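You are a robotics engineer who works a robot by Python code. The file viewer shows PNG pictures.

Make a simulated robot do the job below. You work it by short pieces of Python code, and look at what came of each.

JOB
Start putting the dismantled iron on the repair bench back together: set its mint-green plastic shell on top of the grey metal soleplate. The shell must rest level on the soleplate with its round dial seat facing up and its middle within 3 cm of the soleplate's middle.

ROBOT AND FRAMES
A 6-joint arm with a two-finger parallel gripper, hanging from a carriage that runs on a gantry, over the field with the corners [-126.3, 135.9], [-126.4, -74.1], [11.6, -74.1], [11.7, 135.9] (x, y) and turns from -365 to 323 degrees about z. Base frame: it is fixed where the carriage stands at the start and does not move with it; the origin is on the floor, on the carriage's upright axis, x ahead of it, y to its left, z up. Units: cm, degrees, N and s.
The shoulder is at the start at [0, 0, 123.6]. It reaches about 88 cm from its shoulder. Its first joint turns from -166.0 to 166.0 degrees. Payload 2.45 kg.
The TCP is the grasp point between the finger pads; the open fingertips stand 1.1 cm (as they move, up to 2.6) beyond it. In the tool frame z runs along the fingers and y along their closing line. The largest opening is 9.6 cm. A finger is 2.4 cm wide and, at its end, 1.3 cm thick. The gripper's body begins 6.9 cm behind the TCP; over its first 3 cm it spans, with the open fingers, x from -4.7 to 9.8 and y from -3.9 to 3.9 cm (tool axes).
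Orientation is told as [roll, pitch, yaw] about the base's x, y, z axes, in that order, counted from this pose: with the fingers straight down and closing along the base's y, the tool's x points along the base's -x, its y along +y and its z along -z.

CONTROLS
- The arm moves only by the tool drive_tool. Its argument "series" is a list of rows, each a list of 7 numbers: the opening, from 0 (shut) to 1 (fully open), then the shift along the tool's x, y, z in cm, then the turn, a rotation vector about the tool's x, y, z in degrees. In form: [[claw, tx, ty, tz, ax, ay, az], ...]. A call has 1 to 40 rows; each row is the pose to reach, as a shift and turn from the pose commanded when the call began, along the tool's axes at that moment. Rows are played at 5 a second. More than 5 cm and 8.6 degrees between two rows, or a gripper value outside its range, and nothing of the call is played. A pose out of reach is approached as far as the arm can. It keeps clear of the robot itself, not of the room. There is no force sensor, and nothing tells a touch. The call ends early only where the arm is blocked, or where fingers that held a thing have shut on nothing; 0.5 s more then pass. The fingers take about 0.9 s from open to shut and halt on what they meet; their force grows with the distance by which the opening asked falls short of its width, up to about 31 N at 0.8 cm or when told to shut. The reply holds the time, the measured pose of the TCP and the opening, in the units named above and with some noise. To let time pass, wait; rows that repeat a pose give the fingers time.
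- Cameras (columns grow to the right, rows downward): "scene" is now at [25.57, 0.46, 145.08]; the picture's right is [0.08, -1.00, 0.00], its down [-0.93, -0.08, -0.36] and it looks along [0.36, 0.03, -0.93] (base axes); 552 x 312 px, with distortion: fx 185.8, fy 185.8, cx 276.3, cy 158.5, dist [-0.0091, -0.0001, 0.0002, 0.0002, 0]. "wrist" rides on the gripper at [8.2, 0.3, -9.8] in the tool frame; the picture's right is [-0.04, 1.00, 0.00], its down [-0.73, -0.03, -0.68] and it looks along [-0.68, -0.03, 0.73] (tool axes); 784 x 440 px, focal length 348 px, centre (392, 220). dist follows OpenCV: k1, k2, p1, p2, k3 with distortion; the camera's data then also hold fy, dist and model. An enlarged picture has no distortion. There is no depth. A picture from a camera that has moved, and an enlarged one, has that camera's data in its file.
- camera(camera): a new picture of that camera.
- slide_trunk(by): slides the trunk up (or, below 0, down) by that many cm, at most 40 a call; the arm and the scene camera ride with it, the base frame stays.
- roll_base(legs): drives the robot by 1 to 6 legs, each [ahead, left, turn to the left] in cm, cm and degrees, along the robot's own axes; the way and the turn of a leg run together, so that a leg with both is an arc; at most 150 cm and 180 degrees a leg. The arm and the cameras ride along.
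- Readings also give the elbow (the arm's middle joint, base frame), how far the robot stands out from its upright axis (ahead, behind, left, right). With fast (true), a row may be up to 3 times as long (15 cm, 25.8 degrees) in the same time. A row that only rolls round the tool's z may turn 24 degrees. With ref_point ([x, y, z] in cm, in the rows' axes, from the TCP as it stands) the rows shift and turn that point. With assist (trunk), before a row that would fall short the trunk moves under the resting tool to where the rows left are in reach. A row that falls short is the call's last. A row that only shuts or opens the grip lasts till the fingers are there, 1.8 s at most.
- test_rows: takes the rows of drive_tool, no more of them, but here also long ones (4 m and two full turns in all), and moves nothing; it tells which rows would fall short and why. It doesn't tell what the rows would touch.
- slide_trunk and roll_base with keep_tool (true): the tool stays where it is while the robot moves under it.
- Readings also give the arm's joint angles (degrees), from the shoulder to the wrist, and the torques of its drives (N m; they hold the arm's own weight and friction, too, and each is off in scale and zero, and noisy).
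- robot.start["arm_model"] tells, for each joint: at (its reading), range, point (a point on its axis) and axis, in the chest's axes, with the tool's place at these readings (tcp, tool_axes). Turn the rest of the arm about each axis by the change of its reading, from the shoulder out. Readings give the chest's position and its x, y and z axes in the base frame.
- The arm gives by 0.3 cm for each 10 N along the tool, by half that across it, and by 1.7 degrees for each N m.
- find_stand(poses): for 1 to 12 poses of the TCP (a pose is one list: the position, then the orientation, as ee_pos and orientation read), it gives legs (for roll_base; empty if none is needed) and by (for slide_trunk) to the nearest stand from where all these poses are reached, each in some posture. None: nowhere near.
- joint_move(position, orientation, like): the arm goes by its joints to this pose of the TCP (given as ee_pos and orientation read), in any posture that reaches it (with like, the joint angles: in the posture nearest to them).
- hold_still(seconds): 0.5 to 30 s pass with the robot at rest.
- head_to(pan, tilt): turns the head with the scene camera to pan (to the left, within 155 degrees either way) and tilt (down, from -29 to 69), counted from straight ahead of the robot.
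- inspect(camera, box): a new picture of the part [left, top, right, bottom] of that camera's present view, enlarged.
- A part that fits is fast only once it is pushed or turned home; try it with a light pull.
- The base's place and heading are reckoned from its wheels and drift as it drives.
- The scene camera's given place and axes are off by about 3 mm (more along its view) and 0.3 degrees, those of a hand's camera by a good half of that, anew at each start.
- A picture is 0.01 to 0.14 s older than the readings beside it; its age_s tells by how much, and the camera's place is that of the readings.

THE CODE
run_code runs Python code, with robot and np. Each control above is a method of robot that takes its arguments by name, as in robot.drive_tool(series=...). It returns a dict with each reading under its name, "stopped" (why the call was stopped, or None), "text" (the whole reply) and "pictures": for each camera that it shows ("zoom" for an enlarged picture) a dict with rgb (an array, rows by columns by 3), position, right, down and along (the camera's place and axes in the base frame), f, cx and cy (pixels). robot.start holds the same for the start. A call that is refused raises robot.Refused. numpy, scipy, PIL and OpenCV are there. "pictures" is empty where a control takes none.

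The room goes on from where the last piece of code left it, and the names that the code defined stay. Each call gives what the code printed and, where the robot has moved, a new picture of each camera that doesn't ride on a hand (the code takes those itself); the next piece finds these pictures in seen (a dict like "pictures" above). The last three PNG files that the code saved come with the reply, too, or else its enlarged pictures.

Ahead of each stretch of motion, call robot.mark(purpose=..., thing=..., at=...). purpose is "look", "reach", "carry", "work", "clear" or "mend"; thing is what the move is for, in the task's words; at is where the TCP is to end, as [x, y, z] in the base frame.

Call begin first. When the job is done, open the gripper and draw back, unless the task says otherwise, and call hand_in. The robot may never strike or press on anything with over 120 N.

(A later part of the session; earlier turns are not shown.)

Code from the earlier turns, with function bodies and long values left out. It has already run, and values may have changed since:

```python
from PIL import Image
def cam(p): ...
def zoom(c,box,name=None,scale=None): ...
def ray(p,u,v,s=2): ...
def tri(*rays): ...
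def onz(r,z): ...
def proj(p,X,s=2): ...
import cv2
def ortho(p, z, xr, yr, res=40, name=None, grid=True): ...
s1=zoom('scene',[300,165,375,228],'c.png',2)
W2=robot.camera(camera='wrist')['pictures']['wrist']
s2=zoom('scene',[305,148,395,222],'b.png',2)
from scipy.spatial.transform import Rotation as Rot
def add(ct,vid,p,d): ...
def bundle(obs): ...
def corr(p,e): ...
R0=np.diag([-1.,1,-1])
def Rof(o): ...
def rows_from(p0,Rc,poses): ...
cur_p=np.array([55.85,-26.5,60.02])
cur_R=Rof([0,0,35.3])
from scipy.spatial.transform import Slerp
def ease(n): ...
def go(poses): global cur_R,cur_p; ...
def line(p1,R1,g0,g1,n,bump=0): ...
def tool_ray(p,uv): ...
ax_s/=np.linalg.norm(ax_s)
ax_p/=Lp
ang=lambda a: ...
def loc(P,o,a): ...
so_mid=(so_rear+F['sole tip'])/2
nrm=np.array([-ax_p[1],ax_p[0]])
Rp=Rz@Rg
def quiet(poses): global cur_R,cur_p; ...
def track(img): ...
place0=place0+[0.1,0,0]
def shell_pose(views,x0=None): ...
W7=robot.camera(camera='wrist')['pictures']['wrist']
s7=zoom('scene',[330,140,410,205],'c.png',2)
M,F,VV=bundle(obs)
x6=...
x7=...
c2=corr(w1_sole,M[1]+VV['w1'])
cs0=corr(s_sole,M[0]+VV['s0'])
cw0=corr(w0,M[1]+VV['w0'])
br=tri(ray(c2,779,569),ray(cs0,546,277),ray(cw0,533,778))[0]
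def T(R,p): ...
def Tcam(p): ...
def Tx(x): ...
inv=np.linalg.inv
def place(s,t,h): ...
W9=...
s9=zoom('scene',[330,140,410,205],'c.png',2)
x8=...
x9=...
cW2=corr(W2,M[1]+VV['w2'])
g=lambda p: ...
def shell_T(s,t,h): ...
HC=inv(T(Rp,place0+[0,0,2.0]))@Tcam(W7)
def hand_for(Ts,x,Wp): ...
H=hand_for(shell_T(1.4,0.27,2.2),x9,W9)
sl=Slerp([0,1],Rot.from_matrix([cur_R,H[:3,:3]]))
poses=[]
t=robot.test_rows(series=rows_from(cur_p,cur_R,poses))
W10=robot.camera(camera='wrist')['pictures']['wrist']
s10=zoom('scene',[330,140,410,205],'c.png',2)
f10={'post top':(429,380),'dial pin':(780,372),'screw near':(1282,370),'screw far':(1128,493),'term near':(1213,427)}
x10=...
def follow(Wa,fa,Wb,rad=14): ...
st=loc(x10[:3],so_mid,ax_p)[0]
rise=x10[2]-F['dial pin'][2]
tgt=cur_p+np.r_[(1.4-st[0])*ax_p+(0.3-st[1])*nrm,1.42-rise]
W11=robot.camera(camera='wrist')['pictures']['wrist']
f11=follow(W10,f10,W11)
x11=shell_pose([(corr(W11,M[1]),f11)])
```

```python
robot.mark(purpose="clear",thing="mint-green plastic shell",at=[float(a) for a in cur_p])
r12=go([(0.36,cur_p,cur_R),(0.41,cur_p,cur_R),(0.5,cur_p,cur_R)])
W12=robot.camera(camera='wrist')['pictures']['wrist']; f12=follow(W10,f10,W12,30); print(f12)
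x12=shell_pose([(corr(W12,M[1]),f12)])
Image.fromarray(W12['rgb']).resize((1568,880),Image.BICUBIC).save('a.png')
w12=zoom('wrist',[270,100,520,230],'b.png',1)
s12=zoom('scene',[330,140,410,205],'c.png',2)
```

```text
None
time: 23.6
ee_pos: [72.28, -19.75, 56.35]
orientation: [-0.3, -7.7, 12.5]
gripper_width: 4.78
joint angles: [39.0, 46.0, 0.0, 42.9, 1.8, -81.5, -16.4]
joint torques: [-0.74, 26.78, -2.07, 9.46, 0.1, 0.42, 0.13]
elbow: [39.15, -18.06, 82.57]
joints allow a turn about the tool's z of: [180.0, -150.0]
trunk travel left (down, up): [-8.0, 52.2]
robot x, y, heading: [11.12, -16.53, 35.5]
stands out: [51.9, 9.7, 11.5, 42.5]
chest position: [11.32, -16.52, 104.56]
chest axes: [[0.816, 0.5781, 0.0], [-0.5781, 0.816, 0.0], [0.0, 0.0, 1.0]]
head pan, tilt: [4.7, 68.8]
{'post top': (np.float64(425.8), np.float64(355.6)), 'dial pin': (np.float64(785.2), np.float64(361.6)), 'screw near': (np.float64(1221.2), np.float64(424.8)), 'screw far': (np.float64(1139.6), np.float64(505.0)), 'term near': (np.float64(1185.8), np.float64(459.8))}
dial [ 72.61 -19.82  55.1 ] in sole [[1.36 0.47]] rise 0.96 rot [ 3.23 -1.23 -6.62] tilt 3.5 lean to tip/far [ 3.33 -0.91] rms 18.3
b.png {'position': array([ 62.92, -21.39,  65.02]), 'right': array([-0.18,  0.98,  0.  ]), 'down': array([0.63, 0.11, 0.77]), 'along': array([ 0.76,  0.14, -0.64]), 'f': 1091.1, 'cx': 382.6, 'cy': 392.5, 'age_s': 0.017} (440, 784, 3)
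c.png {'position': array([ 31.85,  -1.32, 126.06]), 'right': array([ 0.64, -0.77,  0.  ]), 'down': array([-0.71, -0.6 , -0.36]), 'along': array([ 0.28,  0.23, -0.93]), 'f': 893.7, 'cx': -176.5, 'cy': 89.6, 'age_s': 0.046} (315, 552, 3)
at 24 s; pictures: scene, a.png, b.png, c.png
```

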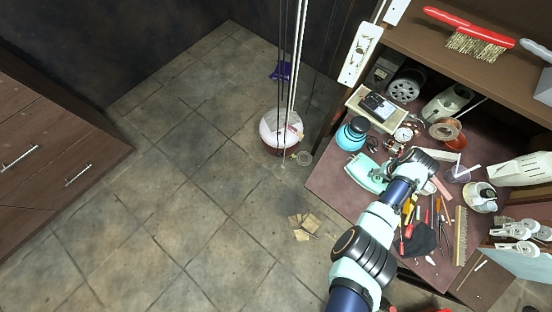

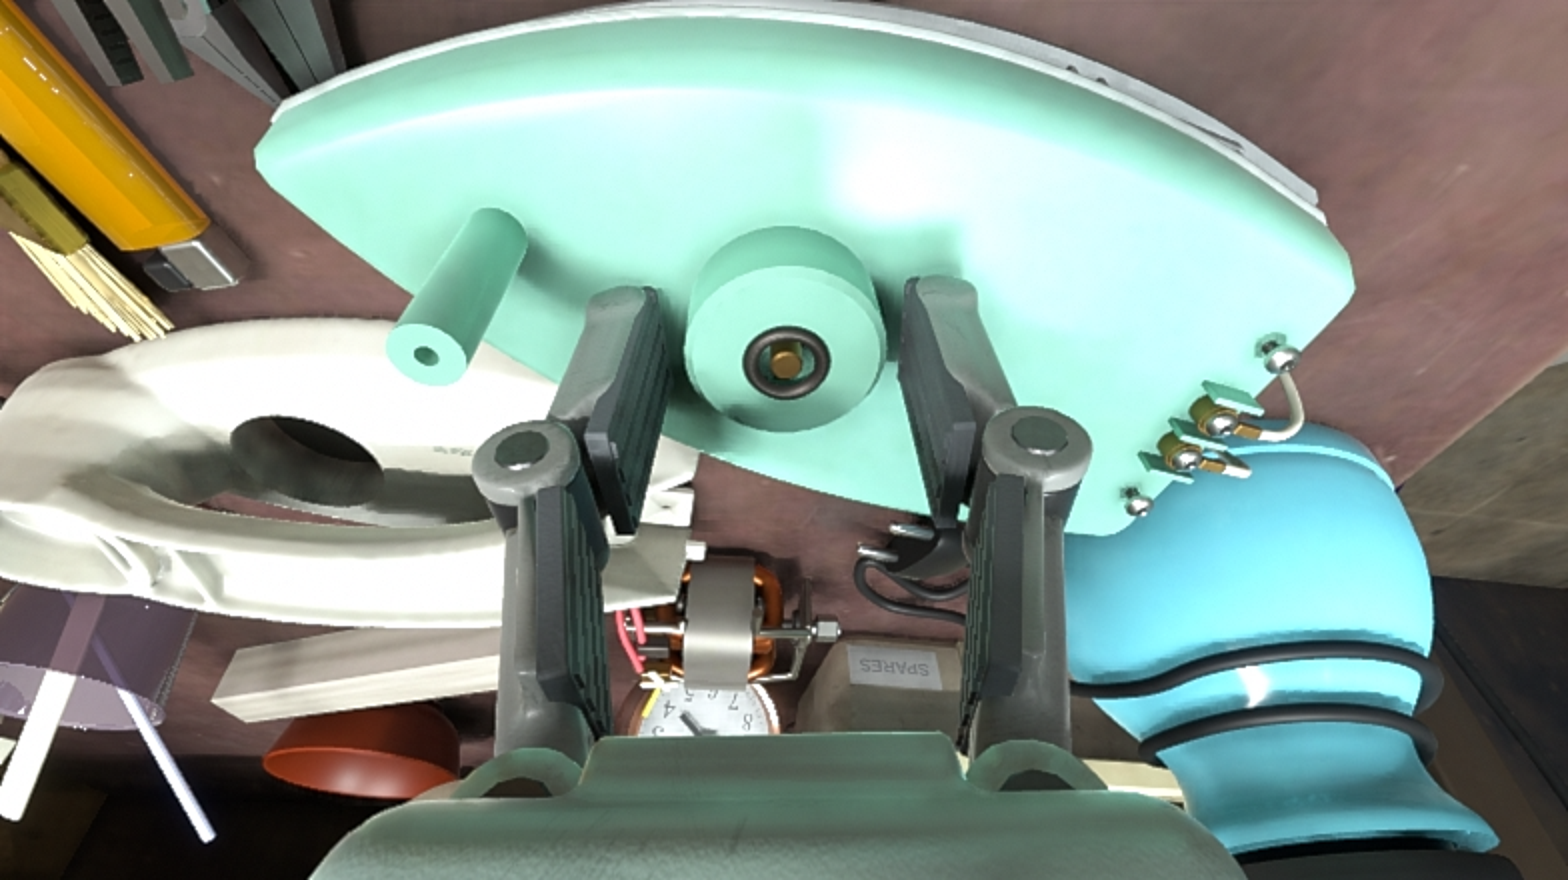

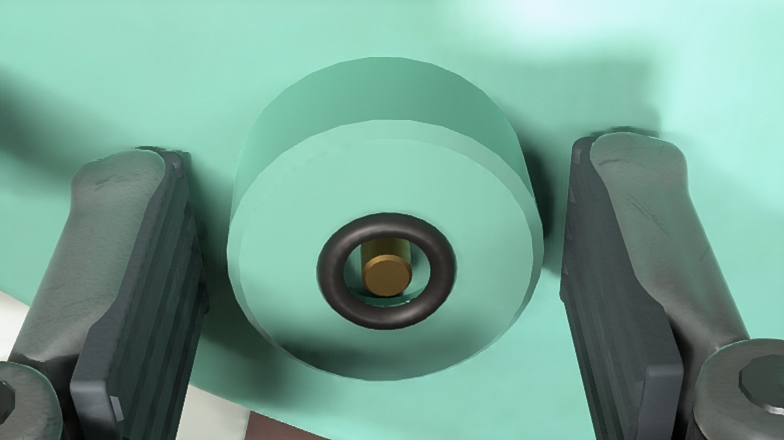

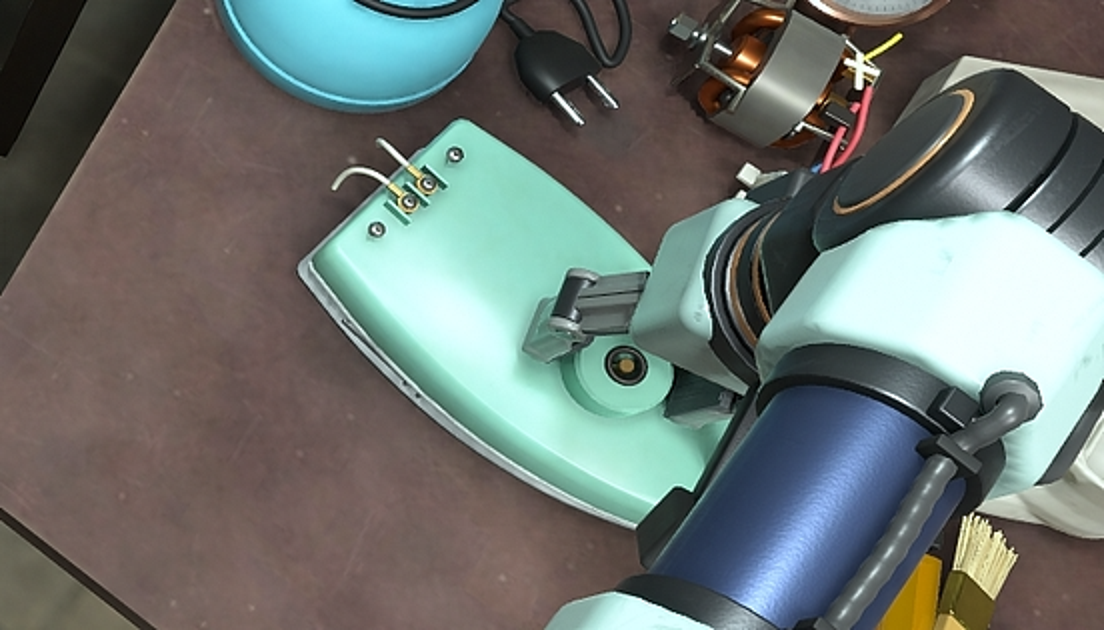

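```python
f12['screw near']=(1283,358)
x12=shell_pose([(corr(W12,M[1]),f12)])
x12=shell_pose([(corr(W12,M[1]),f12),(corr(s12,M[0]),{'screw near':(377,230),'screw far':(455,155),'term near':(409,203),'dial pin':(626,365)})])
# rim of the shell in soleplate coordinates for the two resting poses
rimloc=[(10.2,0),(7.94,1.9),(4.39,3.82),(0,5.13),(-2.8,5.46),(-4.3,5.52),(-6.2,5.5),(-8.79,5.24),(-11.2,4.85)]
ns=np.array([-ax_s[1],ax_s[0]])
for name,x in [('heel down',x7),('rolled',x12)]:
    print(name)
    for sg in (-1,1):
        out=[]
        for a,b in rimloc:
            X=(Tx(x)@np.r_[a*ax_s+sg*b*ns,50.13-F['dial pin'][2],1])[:3]; out.append(np.r_[loc(X,so_mid,ax_p)[0],X[2]-50.13])
        print(np.array(out).T)
c10=corr(W10,M[1])
for n,a,b in [('rib2',(1044,352),(1072,52)),('rib3',(1071,377),(1100,62)),('rib4',(1199,490),(1236,128))]:
    X,e=tri(ray(c2,*a),ray(c10,*b)); print(n,loc(X,so_mid,ax_p),X[2]-50.13,np.round(e,2))
for n,a,b in [('far rib1',(545,546),(648,204)),('far rib2',(720,692),(469,147)),('far rib3',(857,772),(337,127))]:
    print(n,loc(onz(ray(c2,*a),50.9),so_mid,ax_p),loc(onz(ray(cs0,*b),50.9),so_mid,ax_p))
zoom('wrist',[440,0,690,140],'a.png',2);
```

```text
dial [ 72.02 -19.73  55.52] in sole [[ 1.36 -0.13]] rise 1.39 rot [ 0.18 -6.99 -4.8 ] tilt 7.0 lean to tip/far [ 0.97 -6.91] rms 13.57
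dial [ 72.02 -19.74  55.5 ] in sole [[ 1.37 -0.13]] rise 1.37 rot [ 0.21 -7.04 -4.53] tilt 7.0 lean to tip/far [ 1.02 -6.95] rms 10.27
heel down
[[ 10.91   8.78   5.36   1.09  -1.67  -3.15  -5.04  -7.62 -10.03]
 [  0.7   -1.32  -3.42  -4.96  -5.44  -5.58  -5.66  -5.54  -5.28]
 [  3.12   2.82   2.36   1.8    1.45   1.26   1.02   0.7    0.41]]
[[ 10.91   8.57   4.95   0.52  -2.27  -3.76  -5.64  -8.19 -10.56]
 [  0.7    2.48   4.2    5.28   5.46   5.44   5.32   4.92   4.41]
 [  3.12   2.86   2.44   1.91   1.56   1.38   1.14   0.81   0.51]]
rolled
[[11.5   9.22  5.65  1.24 -1.56 -3.06 -4.96 -7.55 -9.95]
 [ 0.27 -1.6  -3.47 -4.73 -5.03 -5.08 -5.04 -4.76 -4.35]
 [ 1.2   1.02  0.85  0.78  0.79  0.81  0.85  0.93  1.02]]
[[11.5   9.26  5.73  1.36 -1.44 -2.93 -4.83 -7.43 -9.84]
 [ 0.27  2.17  4.11  5.45  5.81  5.88  5.88  5.64  5.28]
 [ 1.2   1.48  1.78  2.02  2.11  2.15  2.18  2.2   2.2 ]]
rib2 [[-3.31 -4.65]] -0.07226918149697781 [0.03 0.03]
rib3 [[-3.83 -4.77]] 0.3200372917167371 [0. 0.]
rib4 [[-7.19 -4.76]] 0.8180265371497271 [0.06 0.06]
far rib1 [[1.16 4.43]] [[1.24 4.42]]
far rib2 [[-3.67  5.02]] [[-3.6   5.02]]
far rib3 [[-7.17  4.81]] [[-7.09  4.81]]
a.png {'position': array([ 62.92, -21.39,  65.02]), 'right': array([-0.18,  0.98,  0.  ]), 'down': array([0.63, 0.11, 0.77]), 'along': array([ 0.76,  0.14, -0.64]), 'f': 1091.1, 'cx': -150.5, 'cy': 689.9, 'age_s': 0.017} (440, 784, 3)
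at 24 s; pictures: a.png
```

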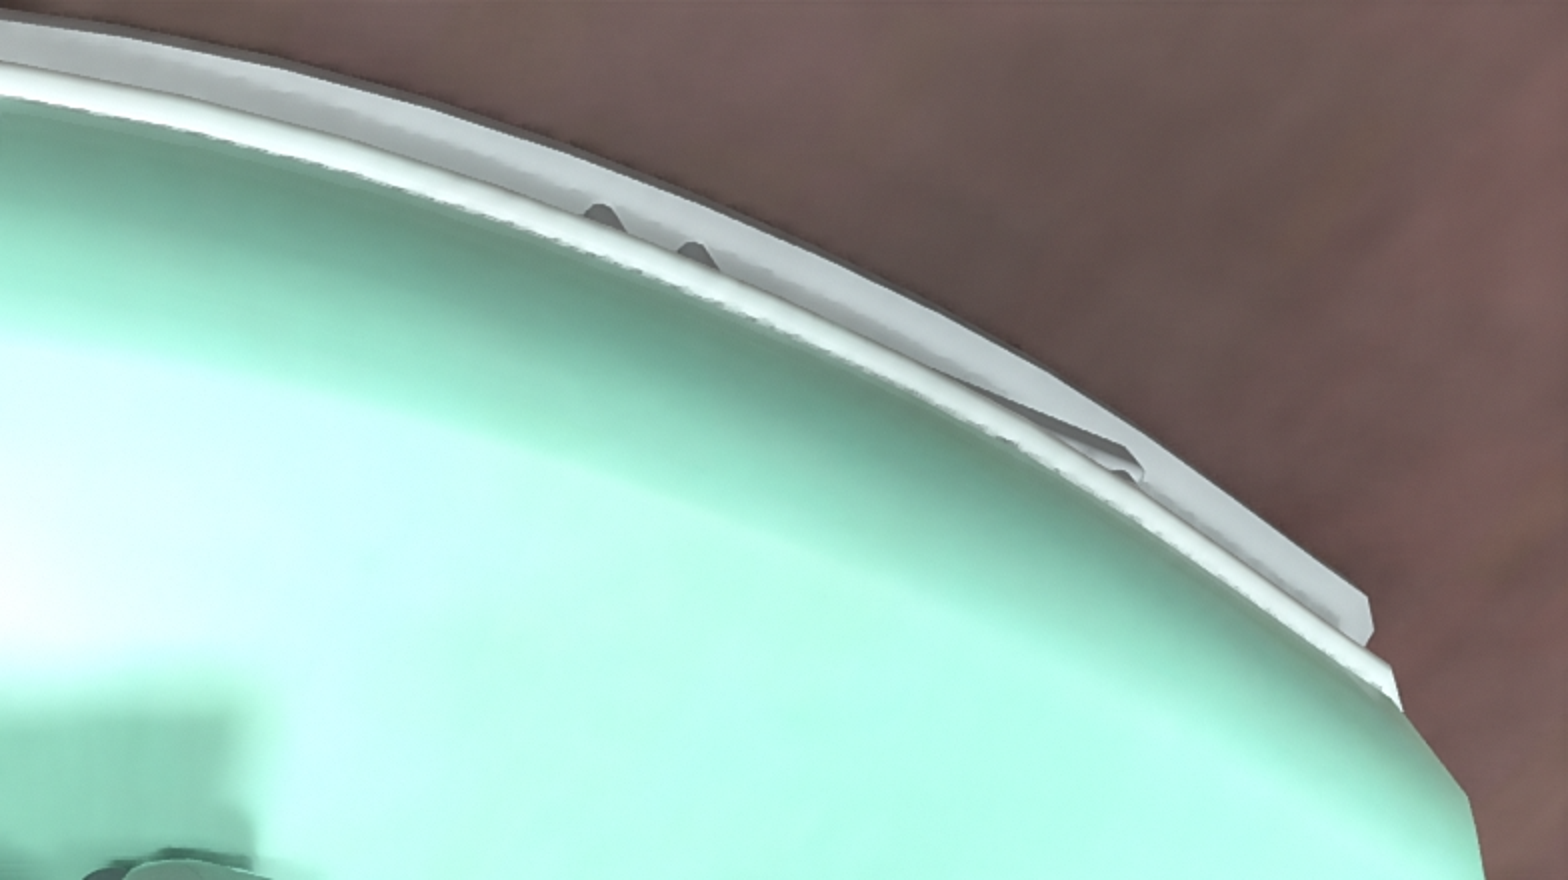

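```python
f12['term near']=(1221,425)
x12=shell_pose([(corr(W12,M[1]),f12),(corr(s12,M[0]),{'screw near':(377,230),'screw far':(455,155),'term near':(409,203),'dial pin':(626,365)})])
endp=np.array([59.0,-20.5,66.0]); endR=Rof([0,-15,12.5])
sl=Slerp([0,1],Rot.from_matrix([cur_R,endR]))
poses=[]
for gq,a,z in [(0.5,0.004,0.5),(0.5,0.015,2.0),(0.5,0.05,4.2),(0.56,0.16,6.4),(0.7,0.36,8.1),(0.85,0.6,9.1),(1,0.82,9.5),(1,0.95,9.56),(1,1,9.56)]:
    p=cur_p+(endp-cur_p)*a; p[2]=cur_p[2]+z
    poses.append((gq,p,sl(a).as_matrix()))
t=robot.test_rows(series=rows_from(cur_p,cur_R,poses)); print(t['text'])
if 'every row' in t['text']:
    robot.mark(purpose="clear",thing="mint-green plastic shell",at=[float(a) for a in poses[-1][1]])
    r13=go(poses)
    W13=robot.camera(camera='wrist')['pictures']['wrist']
    Image.fromarray(W13['rgb']).resize((1568,880),Image.BICUBIC).save('a.png')
    w13=zoom('wrist',[200,130,520,310],'b.png',2)
    s13=zoom('scene',[330,140,410,205],'c.png',2)
```

```text
dial [ 71.9  -19.71  55.56] in sole [[ 1.36 -0.25]] rise 1.42 rot [-0.16 -8.37 -3.39] tilt 8.4 lean to tip/far [ 0.89 -8.29] rms 1.6
every row is in reach
None
time: 25.9
ee_pos: [59.07, -20.6, 65.92]
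orientation: [-0.1, -14.9, 12.9]
gripper_width: 9.6
joint angles: [42.4, 20.4, 0.0, 105.1, 5.3, -111.3, -17.3]
joint torques: [-0.38, 19.44, -1.49, 8.43, 0.11, 0.47, 0.12]
elbow: [26.99, -18.32, 72.64]
joints allow a turn about the tool's z of: [190.0, -150.0]
trunk travel left (down, up): [-8.0, 52.2]
robot x, y, heading: [11.13, -16.53, 35.5]
stands out: [40.4, 9.7, 11.5, 37.2]
chest position: [11.33, -16.52, 104.56]
chest axes: [[0.816, 0.5781, 0.0001], [-0.5781, 0.816, -0.0001], [-0.0001, 0.0, 1.0]]
head pan, tilt: [4.7, 68.8]
b.png {'position': array([ 48.88, -22.44,  73.26]), 'right': array([-0.18,  0.98,  0.01]), 'down': array([0.53, 0.09, 0.85]), 'along': array([ 0.83,  0.16, -0.53]), 'f': 850.5, 'cx': 470.2, 'cy': 220.0, 'age_s': 0.029} (440, 784, 3)
c.png {'position': array([ 31.87,  -1.32, 126.07]), 'right': array([ 0.64, -0.77,  0.  ]), 'down': array([-0.71, -0.6 , -0.36]), 'along': array([ 0.28,  0.23, -0.93]), 'f': 893.7, 'cx': -176.5, 'cy': 89.6, 'age_s': 0.024} (315, 552, 3)
at 26 s; pictures: scene, a.png, b.png, c.png
```

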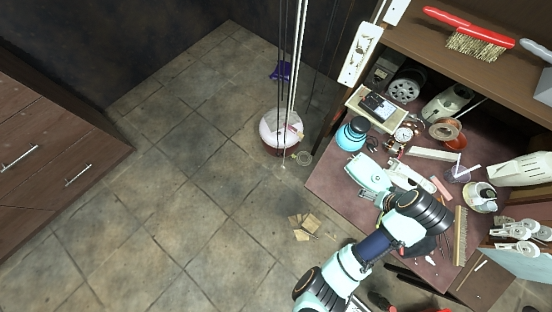

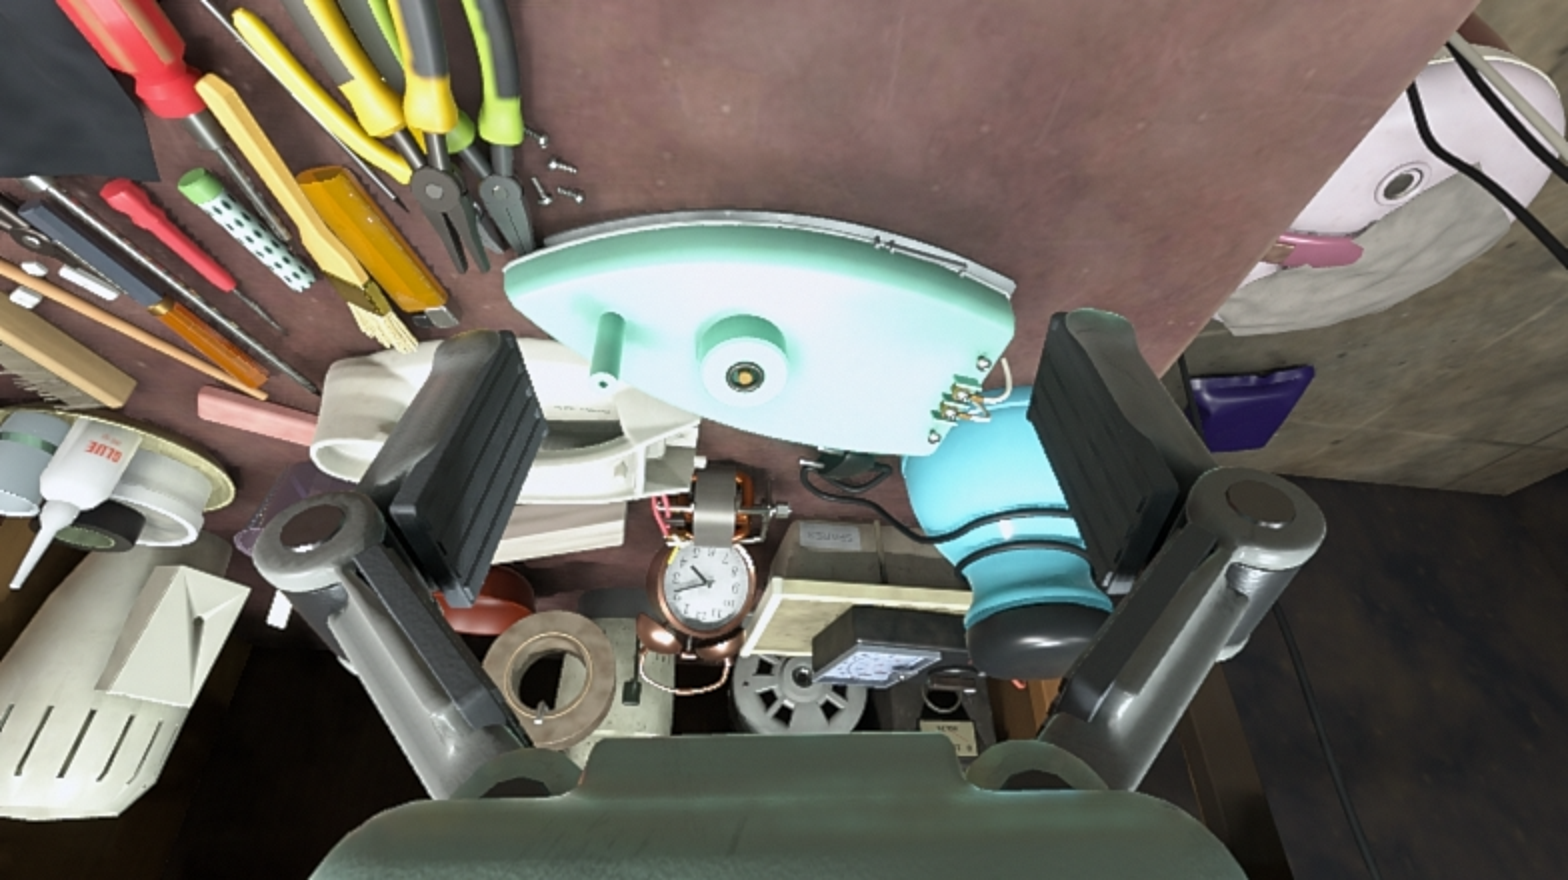

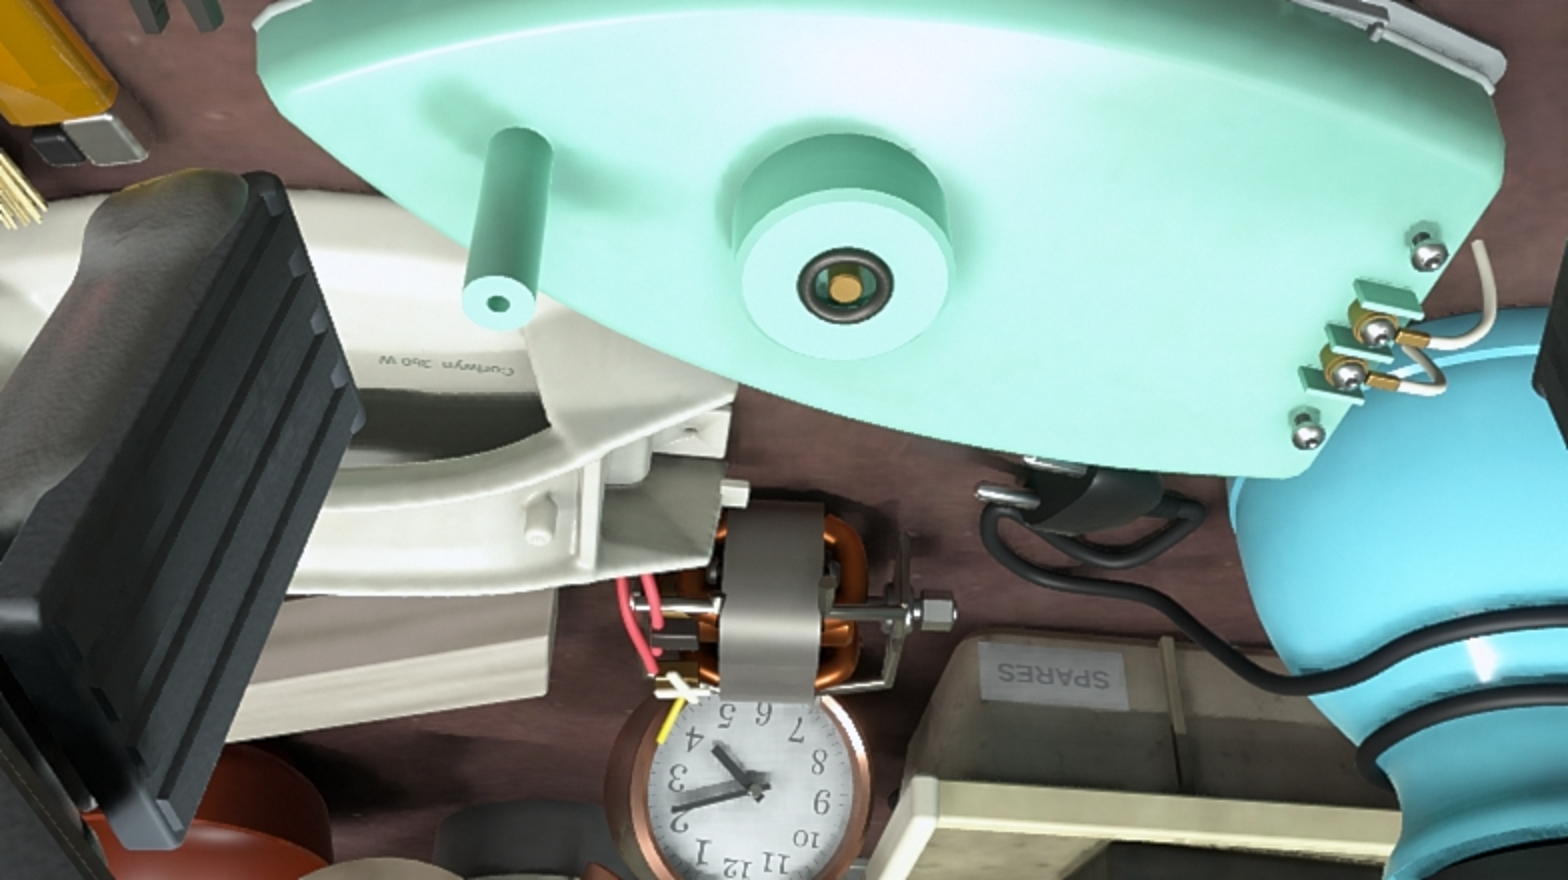

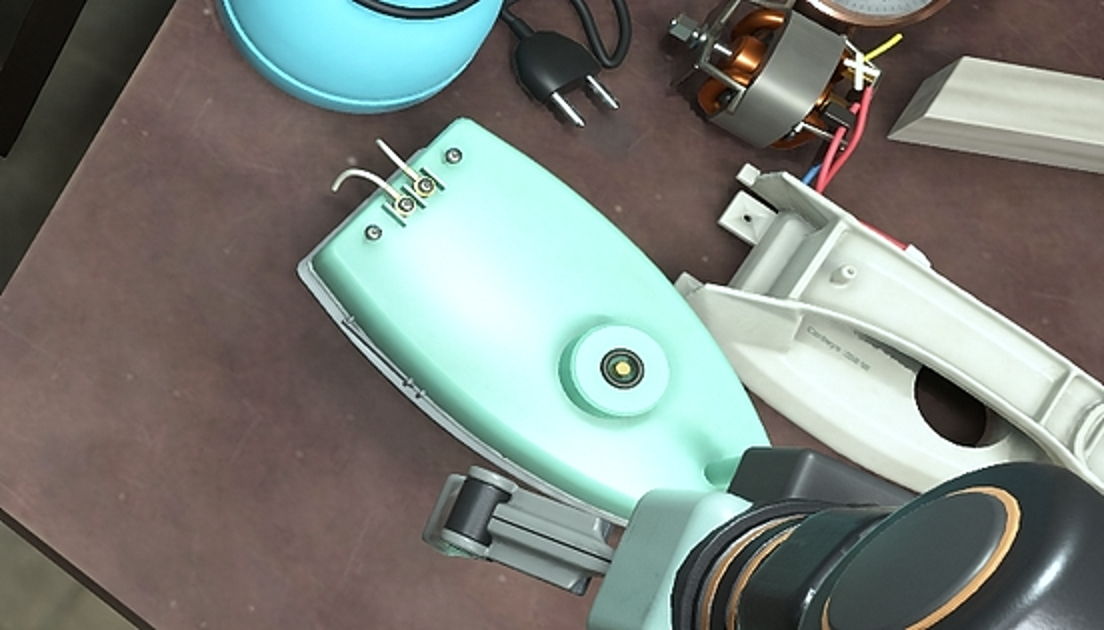

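```python
v13=[(corr(w13,M[1]),{'post top':(498,303),'dial pin':(845,289),'screw near':(1432,257),'screw far':(1311,436),'term near':(1381,335)}),(corr(s13,M[0]),{'screw near':(374,233),'screw far':(454,156),'term near':(406,205),'dial pin':(622,369)})]
x13=shell_pose(v13)
def rim(x):
    for sg in (-1,1):
        out=[]
        for a,b in rimloc:
            X=(Tx(x)@np.r_[a*ax_s+sg*b*ns,50.13-F['dial pin'][2],1])[:3]; out.append(np.r_[loc(X,so_mid,ax_p)[0],X[2]-50.13])
        print(np.array(out).T)
rim(x13)
# spindle top in the shell's frame for each pose
for n,x in [('x6',x6),('x7',x7),('x8',x8),('x9',x9),('x11',x11),('x12',x12),('x13',x13)]:
    q=(inv(Tx(x))@np.r_[br,1])[:3]; print(n,np.array([q[:2]@ax_s,q[:2]@ns,q[2]+F['dial pin'][2]-50.13]))
zoom('wrist',[380,90,530,175],'a.png',2);zoom('wrist',[235,85,385,170],'b.png',2);
```

```text
dial [ 71.72 -19.61  55.7 ] in sole [[ 1.29 -0.45]] rise 1.56 rot [ -1.71 -13.07  -3.8 ] tilt 13.2 lean to tip/far [ -0.1  -13.06] rms 1.07
[[11.5   9.24  5.7   1.31 -1.49 -2.99 -4.89 -7.48 -9.89]
 [ 0.48 -1.37 -3.25 -4.53 -4.85 -4.92 -4.9  -4.65 -4.27]
 [ 1.69  1.25  0.81  0.5   0.42  0.4   0.4   0.45  0.54]]
[[11.5   9.23  5.68  1.29 -1.51 -3.01 -4.91 -7.5  -9.91]
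 [ 0.48  2.33  4.19  5.46  5.78  5.83  5.81  5.55  5.17]
 [ 1.69  2.12  2.55  2.84  2.91  2.92  2.91  2.84  2.75]]
x6 [-1.79  0.09  1.8 ]
x7 [-1.89  0.33  1.68]
x8 [-1.87  0.2   1.66]
x9 [-0.15  0.02  1.81]
x11 [-2.6   0.17  1.79]
x12 [-2.62  0.31  1.76]
x13 [-2.59  0.27  1.61]
a.png {'position': array([ 48.88, -22.44,  73.26]), 'right': array([-0.18,  0.98,  0.01]), 'down': array([0.53, 0.09, 0.85]), 'along': array([ 0.83,  0.16, -0.53]), 'f': 1801.1, 'cx': 65.9, 'cy': 672.9, 'age_s': 0.029} (440, 784, 3)
b.png {'position': array([ 48.88, -22.44,  73.26]), 'right': array([-0.18,  0.98,  0.01]), 'down': array([0.53, 0.09, 0.85]), 'along': array([ 0.83,  0.16, -0.53]), 'f': 1801.1, 'cx': 816.5, 'cy': 698.8, 'age_s': 0.029} (440, 784, 3)
at 26 s; pictures: a.png, b.png
```

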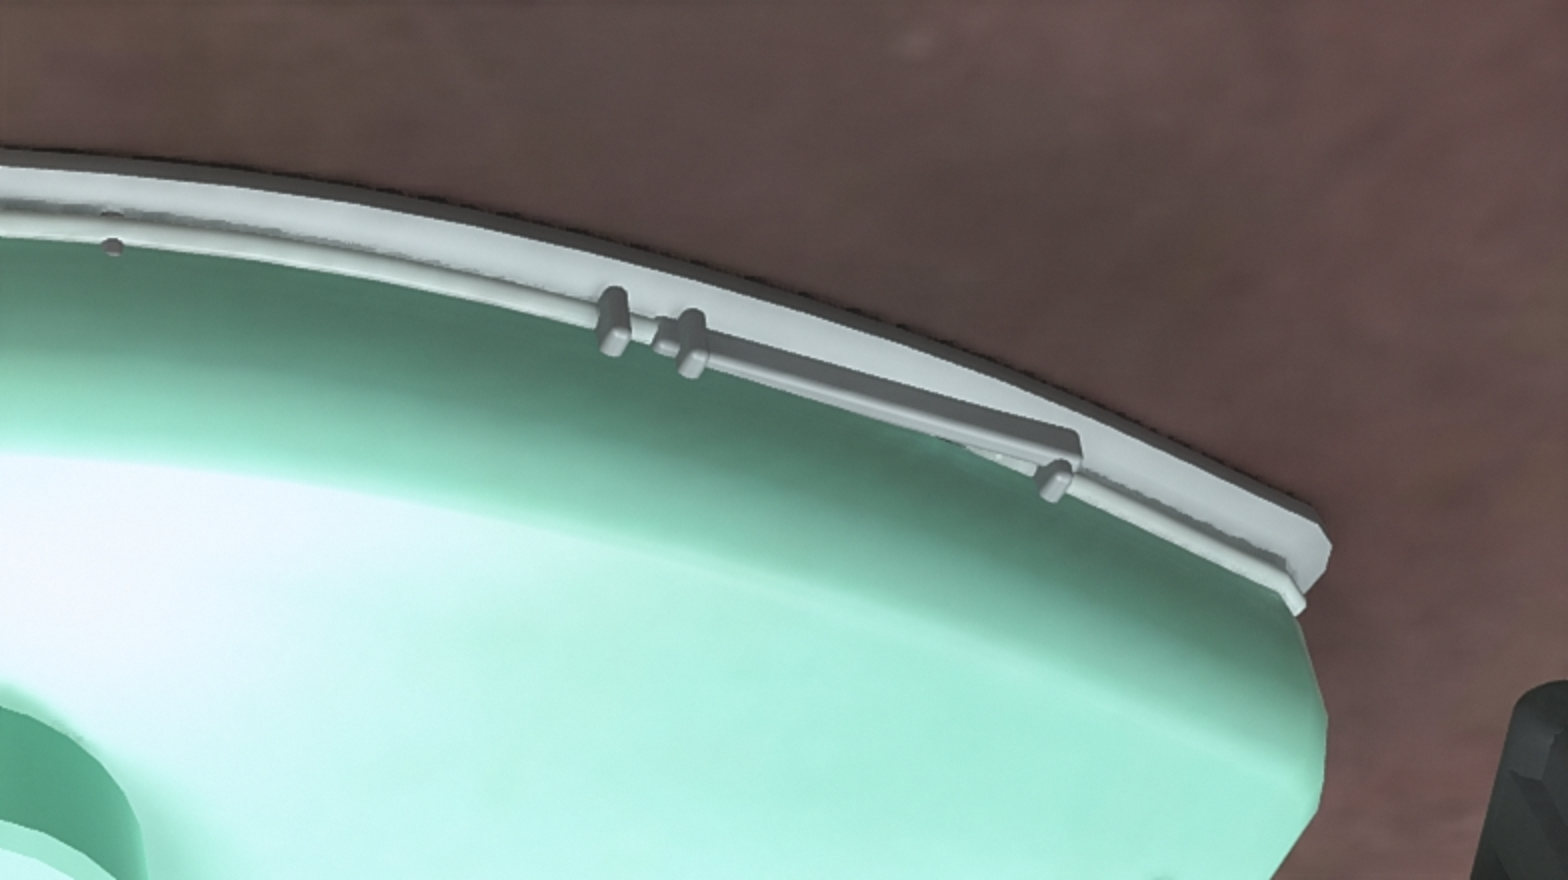

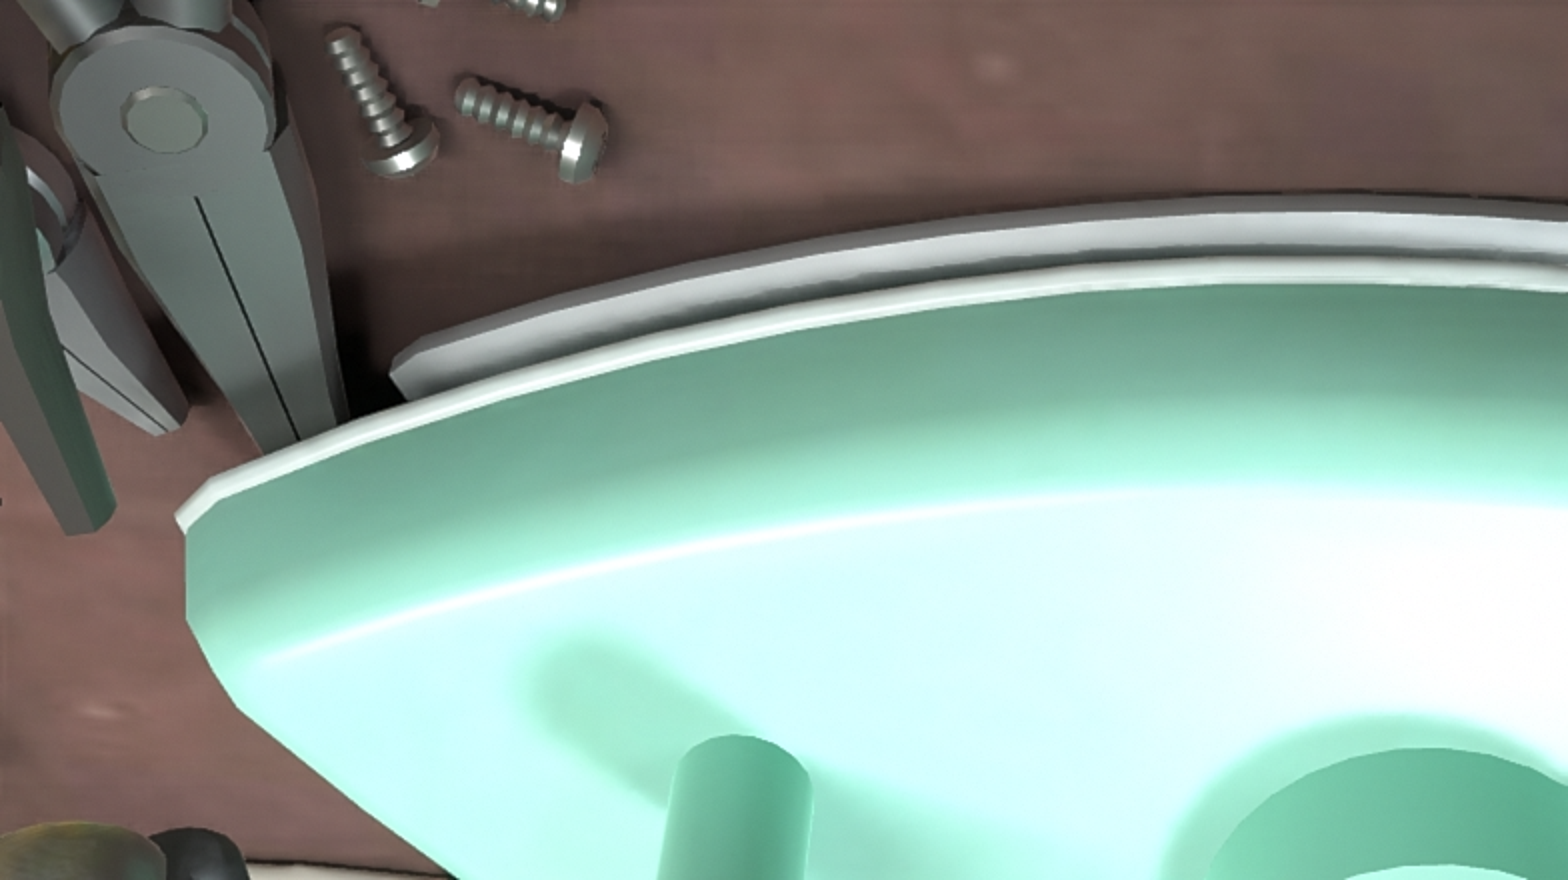

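```python
Sl=shell_T(1.3,0.42,1.55)
Rl=Rof([0,-4.5,11])
pl=Sl[:3,3]+[0,0,-1.79+0.85]-1.99*Rl[:,2]+[0,0,0.1]
Hl=T(Rl,pl)
x13c=x13.copy(); x13c[2]-=0.05
Hg=Tx(x13c)@inv(Sl)@Hl; gp=Hg[:3,3]; gR=Hg[:3,:3]
print(gp,Rot.from_matrix(gR@R0).as_euler('xyz',degrees=True),pl)
P0,P1,P2,P3=cur_p,cur_p+[6,0,0],gp-9*gR[:,2],gp
sl=Slerp([0,1],Rot.from_matrix([cur_R,gR]))
app=[(max(0.54,1-0.85*s),(1-s)**3*P0+3*s*(1-s)**2*P1+3*s*s*(1-s)*P2+s**3*P3,sl(min(1,1.5*s)).as_matrix()) for s in ease(11)]
sl2=Slerp([0,1],Rot.from_matrix([gR,Rl]))
lev=[(0,gp+(pl-gp)*a+[0,0,z],sl2(a).as_matrix()) for a,z in [(0.08,0.3),(0.3,0.6),(0.6,0.8),(0.87,0.8),(1,0.6),(1,0.35)]]
t=robot.test_rows(series=rows_from(cur_p,cur_R,app+lev+[(0,pl-[0,0,0.3],Rl)])); print(t['text'])
print(np.array([a[1] for a in app]))
if 'every row' in t['text']:
    robot.mark(purpose="mend",thing="mint-green plastic shell",at=[float(a) for a in gp])
    r14=go(app+[(0.0,gp,gR)])
    W14=robot.camera(camera='wrist')['pictures']['wrist']
    Image.fromarray(W14['rgb']).save('b.png')
    if 3.3<r14['gripper_width']<3.9:
        robot.mark(purpose="mend",thing="mint-green plastic shell",at=[float(a) for a in pl])
        r15=go(lev)
        W15=robot.camera(camera='wrist')['pictures']['wrist']
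        Image.fromarray(W15['rgb']).resize((1568,880),Image.BICUBIC).save('a.png')
        s15=zoom('scene',[330,140,410,205],'c.png',2)
```

```text
[ 71.32 -19.6   56.73] [ -4.62 -16.45  11.77] [ 72.42 -19.78  56.83]
every row is in reach
[[ 59.42 -20.5   65.99]
 [ 60.52 -20.48  65.97]
 [ 62.06 -20.4   65.88]
 [ 63.82 -20.27  65.62]
 [ 65.58 -20.08  65.04]
 [ 67.21 -19.88  64.02]
 [ 68.62 -19.71  62.53]
 [ 69.76 -19.61  60.69]
 [ 70.6  -19.57  58.81]
 [ 71.13 -19.58  57.32]
 [ 71.32 -19.6   56.73]]
None
time: 29.1
ee_pos: [71.33, -19.66, 56.58]
orientation: [-4.5, -16.4, 11.6]
gripper_width: 3.44
joint angles: [38.2, 34.6, 0.0, 62.8, -0.4, -80.6, -13.8]
joint torques: [-0.19, 23.85, -1.61, 10.35, 0.05, 0.59, 0.06]
elbow: [34.32, -17.65, 77.52]
joints allow a turn about the tool's z of: [180.0, -150.0]
trunk travel left (down, up): [-8.0, 52.2]
robot x, y, heading: [11.12, -16.53, 35.5]
stands out: [50.2, 9.7, 11.5, 40.9]
chest position: [11.31, -16.52, 104.56]
chest axes: [[0.8159, 0.5781, 0.0], [-0.5781, 0.8159, 0.0001], [0.0, -0.0001, 1.0]]
head pan, tilt: [4.7, 68.8]
None
time: 30.8
ee_pos: [72.45, -19.97, 57.15]
orientation: [0.0, -4.6, 10.8]
gripper_width: 3.44
joint angles: [38.9, 49.9, 0.0, 36.9, 1.1, -82.4, -14.6]
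joint torques: [-1.13, 27.8, -1.8, 9.66, 0.07, 0.35, 0.18]
elbow: [40.36, -18.66, 84.31]
joints allow a turn about the tool's z of: [180.0, -150.0]
trunk travel left (down, up): [-8.0, 52.2]
robot x, y, heading: [11.12, -16.53, 35.5]
stands out: [52.3, 9.7, 11.5, 43.0]
chest position: [11.31, -16.53, 104.56]
chest axes: [[0.816, 0.5781, 0.0], [-0.5781, 0.816, 0.0], [0.0, 0.0, 1.0]]
head pan, tilt: [4.7, 68.8]
c.png {'position': array([ 31.85,  -1.32, 126.06]), 'right': array([ 0.64, -0.77,  0.  ]), 'down': array([-0.71, -0.6 , -0.36]), 'along': array([ 0.28,  0.23, -0.93]), 'f': 893.7, 'cx': -176.5, 'cy': 89.6, 'age_s': 0.046} (315, 552, 3)
at 31 s; pictures: scene, b.png, a.png, c.png
```

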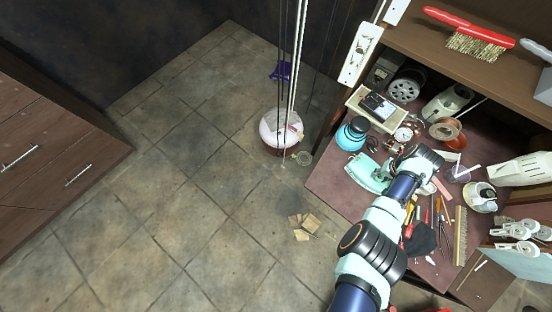

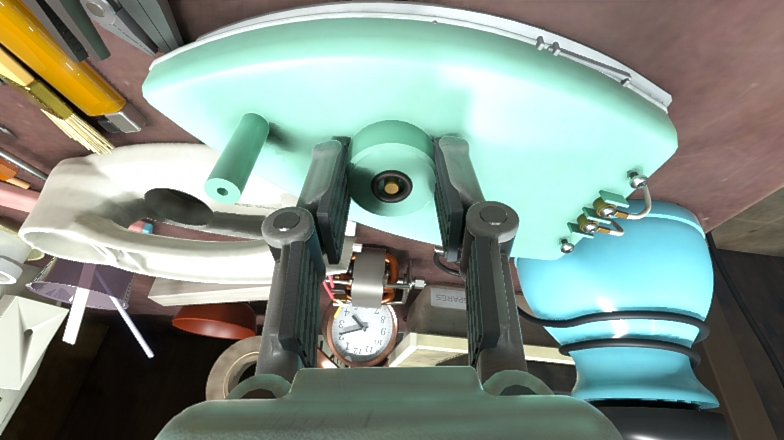

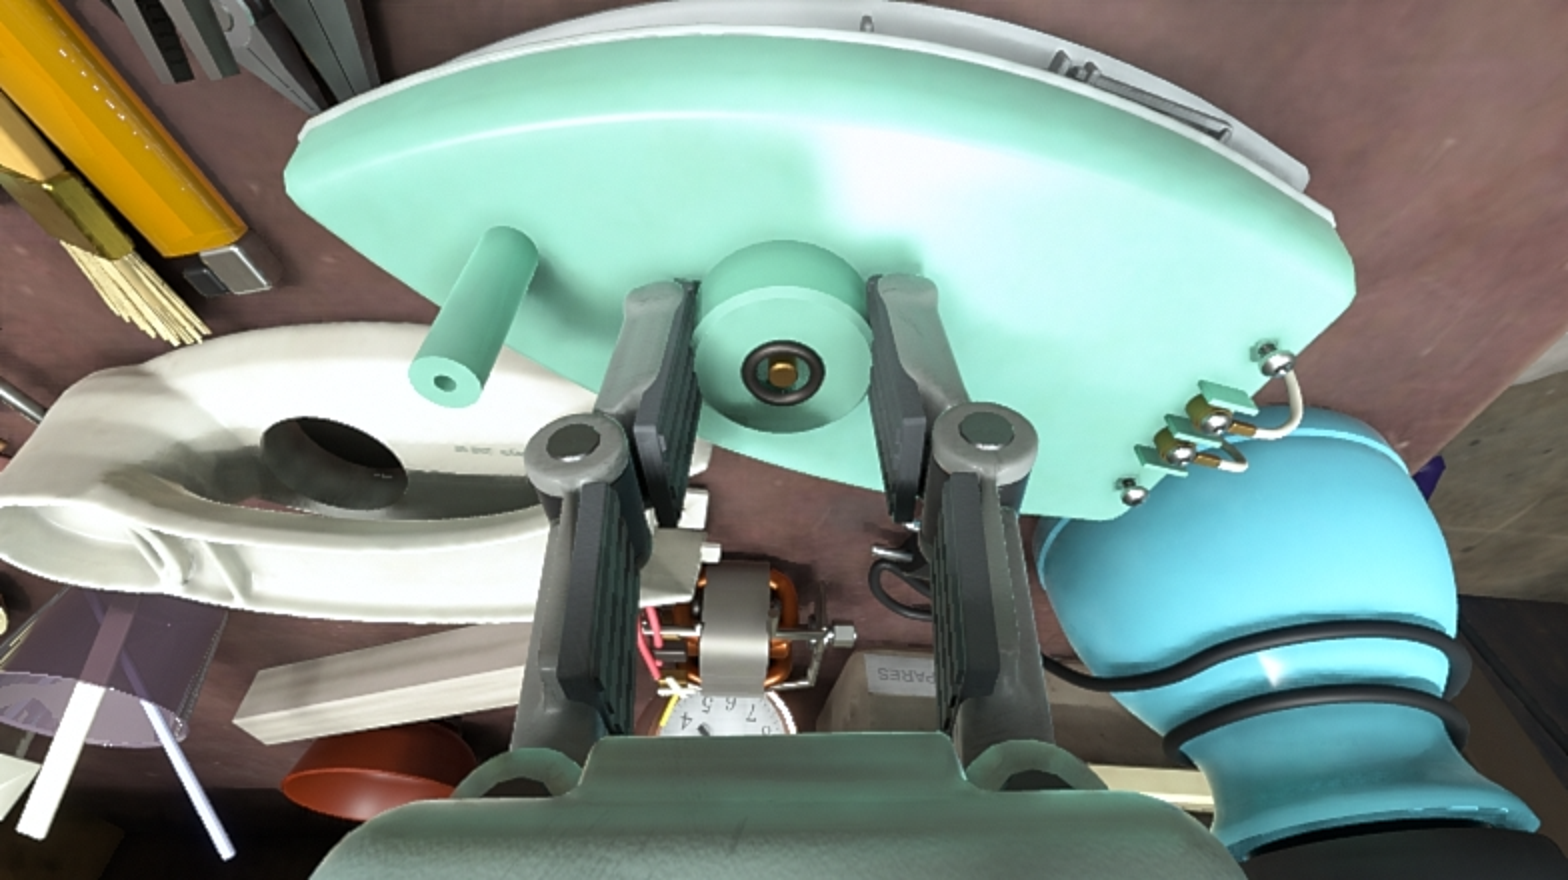

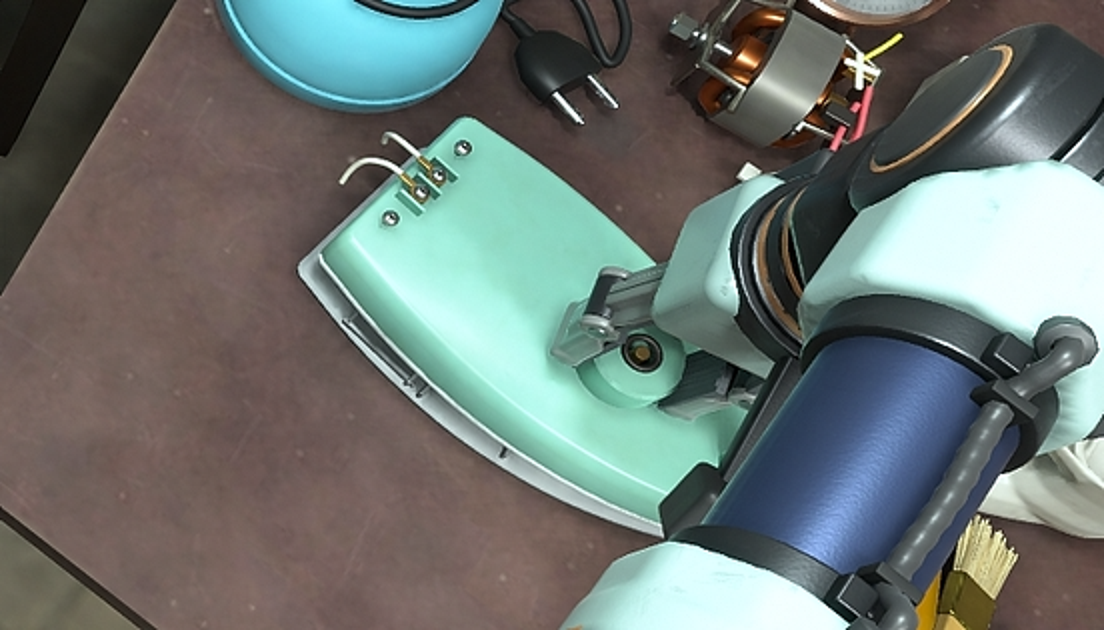

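```python
f15={'post top':(445,382),'dial pin':(782,375),'screw near':(1279,363),'screw far':(1136,496),'term near':(1214,423)}
x15=shell_pose([(corr(W15,M[1]),f15)])
x15b=shell_pose([(corr(W15,M[1]),f15),(corr(s15,M[0]),{'screw near':(391,218),'screw far':(464,148),'term near':(421,193),'dial pin':(642,352)})])
x14=shell_pose([(corr(W14,M[1]),follow(W15,f15,W14,8))])
def pin(x):
    q=(inv(Tx(x))@np.r_[br,1])[:3]; return np.array([q[:2]@ax_s,q[:2]@ns,q[2]+F['dial pin'][2]-50.13])
print('spindle in shell frame',pin(x14),pin(x15))
for n,Wp,uv in [('10',W10,(1310,168)),('15',W15,(1309,175))]: print(n,'sole corner',loc(onz(ray(corr(Wp,M[1]),*uv),50.43),so_mid,ax_p))
st=loc(x15[:3],so_mid,ax_p)[0]; rise=x15[2]-F['dial pin'][2]
tgt=cur_p+np.r_[(1.28-st[0])*ax_p+(0.46-st[1])*nrm,1.53-rise]; print(tgt-cur_p)
robot.mark(purpose="mend",thing="mint-green plastic shell",at=[float(a) for a in tgt])
r16=quiet(line(tgt,cur_R,0,0,3)); print(r16['joint torques'])
W16=robot.camera(camera='wrist')['pictures']['wrist']; f16=follow(W15,f15,W16,8)
x16=shell_pose([(corr(W16,M[1]),f16)]); print(pin(x16))
Image.fromarray(W16['rgb']).resize((1568,880),Image.BICUBIC).save('a.png')
s16=zoom('scene',[330,140,410,205],'c.png',2)
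```

```text
dial [ 72.74 -19.82  56.11] in sole [[1.34 0.59]] rise 1.97 rot [ 0.41 -0.76 -3.29] tilt 0.9 lean to tip/far [ 0.5  -0.71] rms 1.03
dial [ 72.7  -19.82  56.13] in sole [[1.35 0.55]] rise 1.99 rot [ 0.25 -0.67 -3.35] tilt 0.7 lean to tip/far [ 0.33 -0.63] rms 1.56
dial [ 71.88 -19.67  55.57] in sole [[ 1.33 -0.27]] rise 1.44 rot [ -1.27 -13.21  -3.33] tilt 13.3 lean to tip/far [  0.4  -13.15] rms 1.08
spindle in shell frame [-2.6   0.14  1.75] [-2.61 -0.24  1.3 ]
10 sole corner [[-10.07  -4.4 ]]
15 sole corner [[-10.34  -4.42]]
[-0.12  0.08 -0.44]
[-0.13, 27.34, -1.7, 9.96, 0.21, 0.34, 0.13]
dial [ 72.67 -19.63  55.68] in sole [[1.16 0.5 ]] rise 1.54 rot [ 0.35 -0.76 -3.32] tilt 0.8 lean to tip/far [ 0.44 -0.71] rms 1.03
[-2.44 -0.15  1.73]
c.png {'position': array([ 31.85,  -1.32, 126.06]), 'right': array([ 0.64, -0.77,  0.  ]), 'down': array([-0.71, -0.6 , -0.36]), 'along': array([ 0.28,  0.23, -0.93]), 'f': 893.7, 'cx': -176.5, 'cy': 89.6, 'age_s': 0.027} (315, 552, 3)
at 32 s; pictures: scene, a.png, c.png
```

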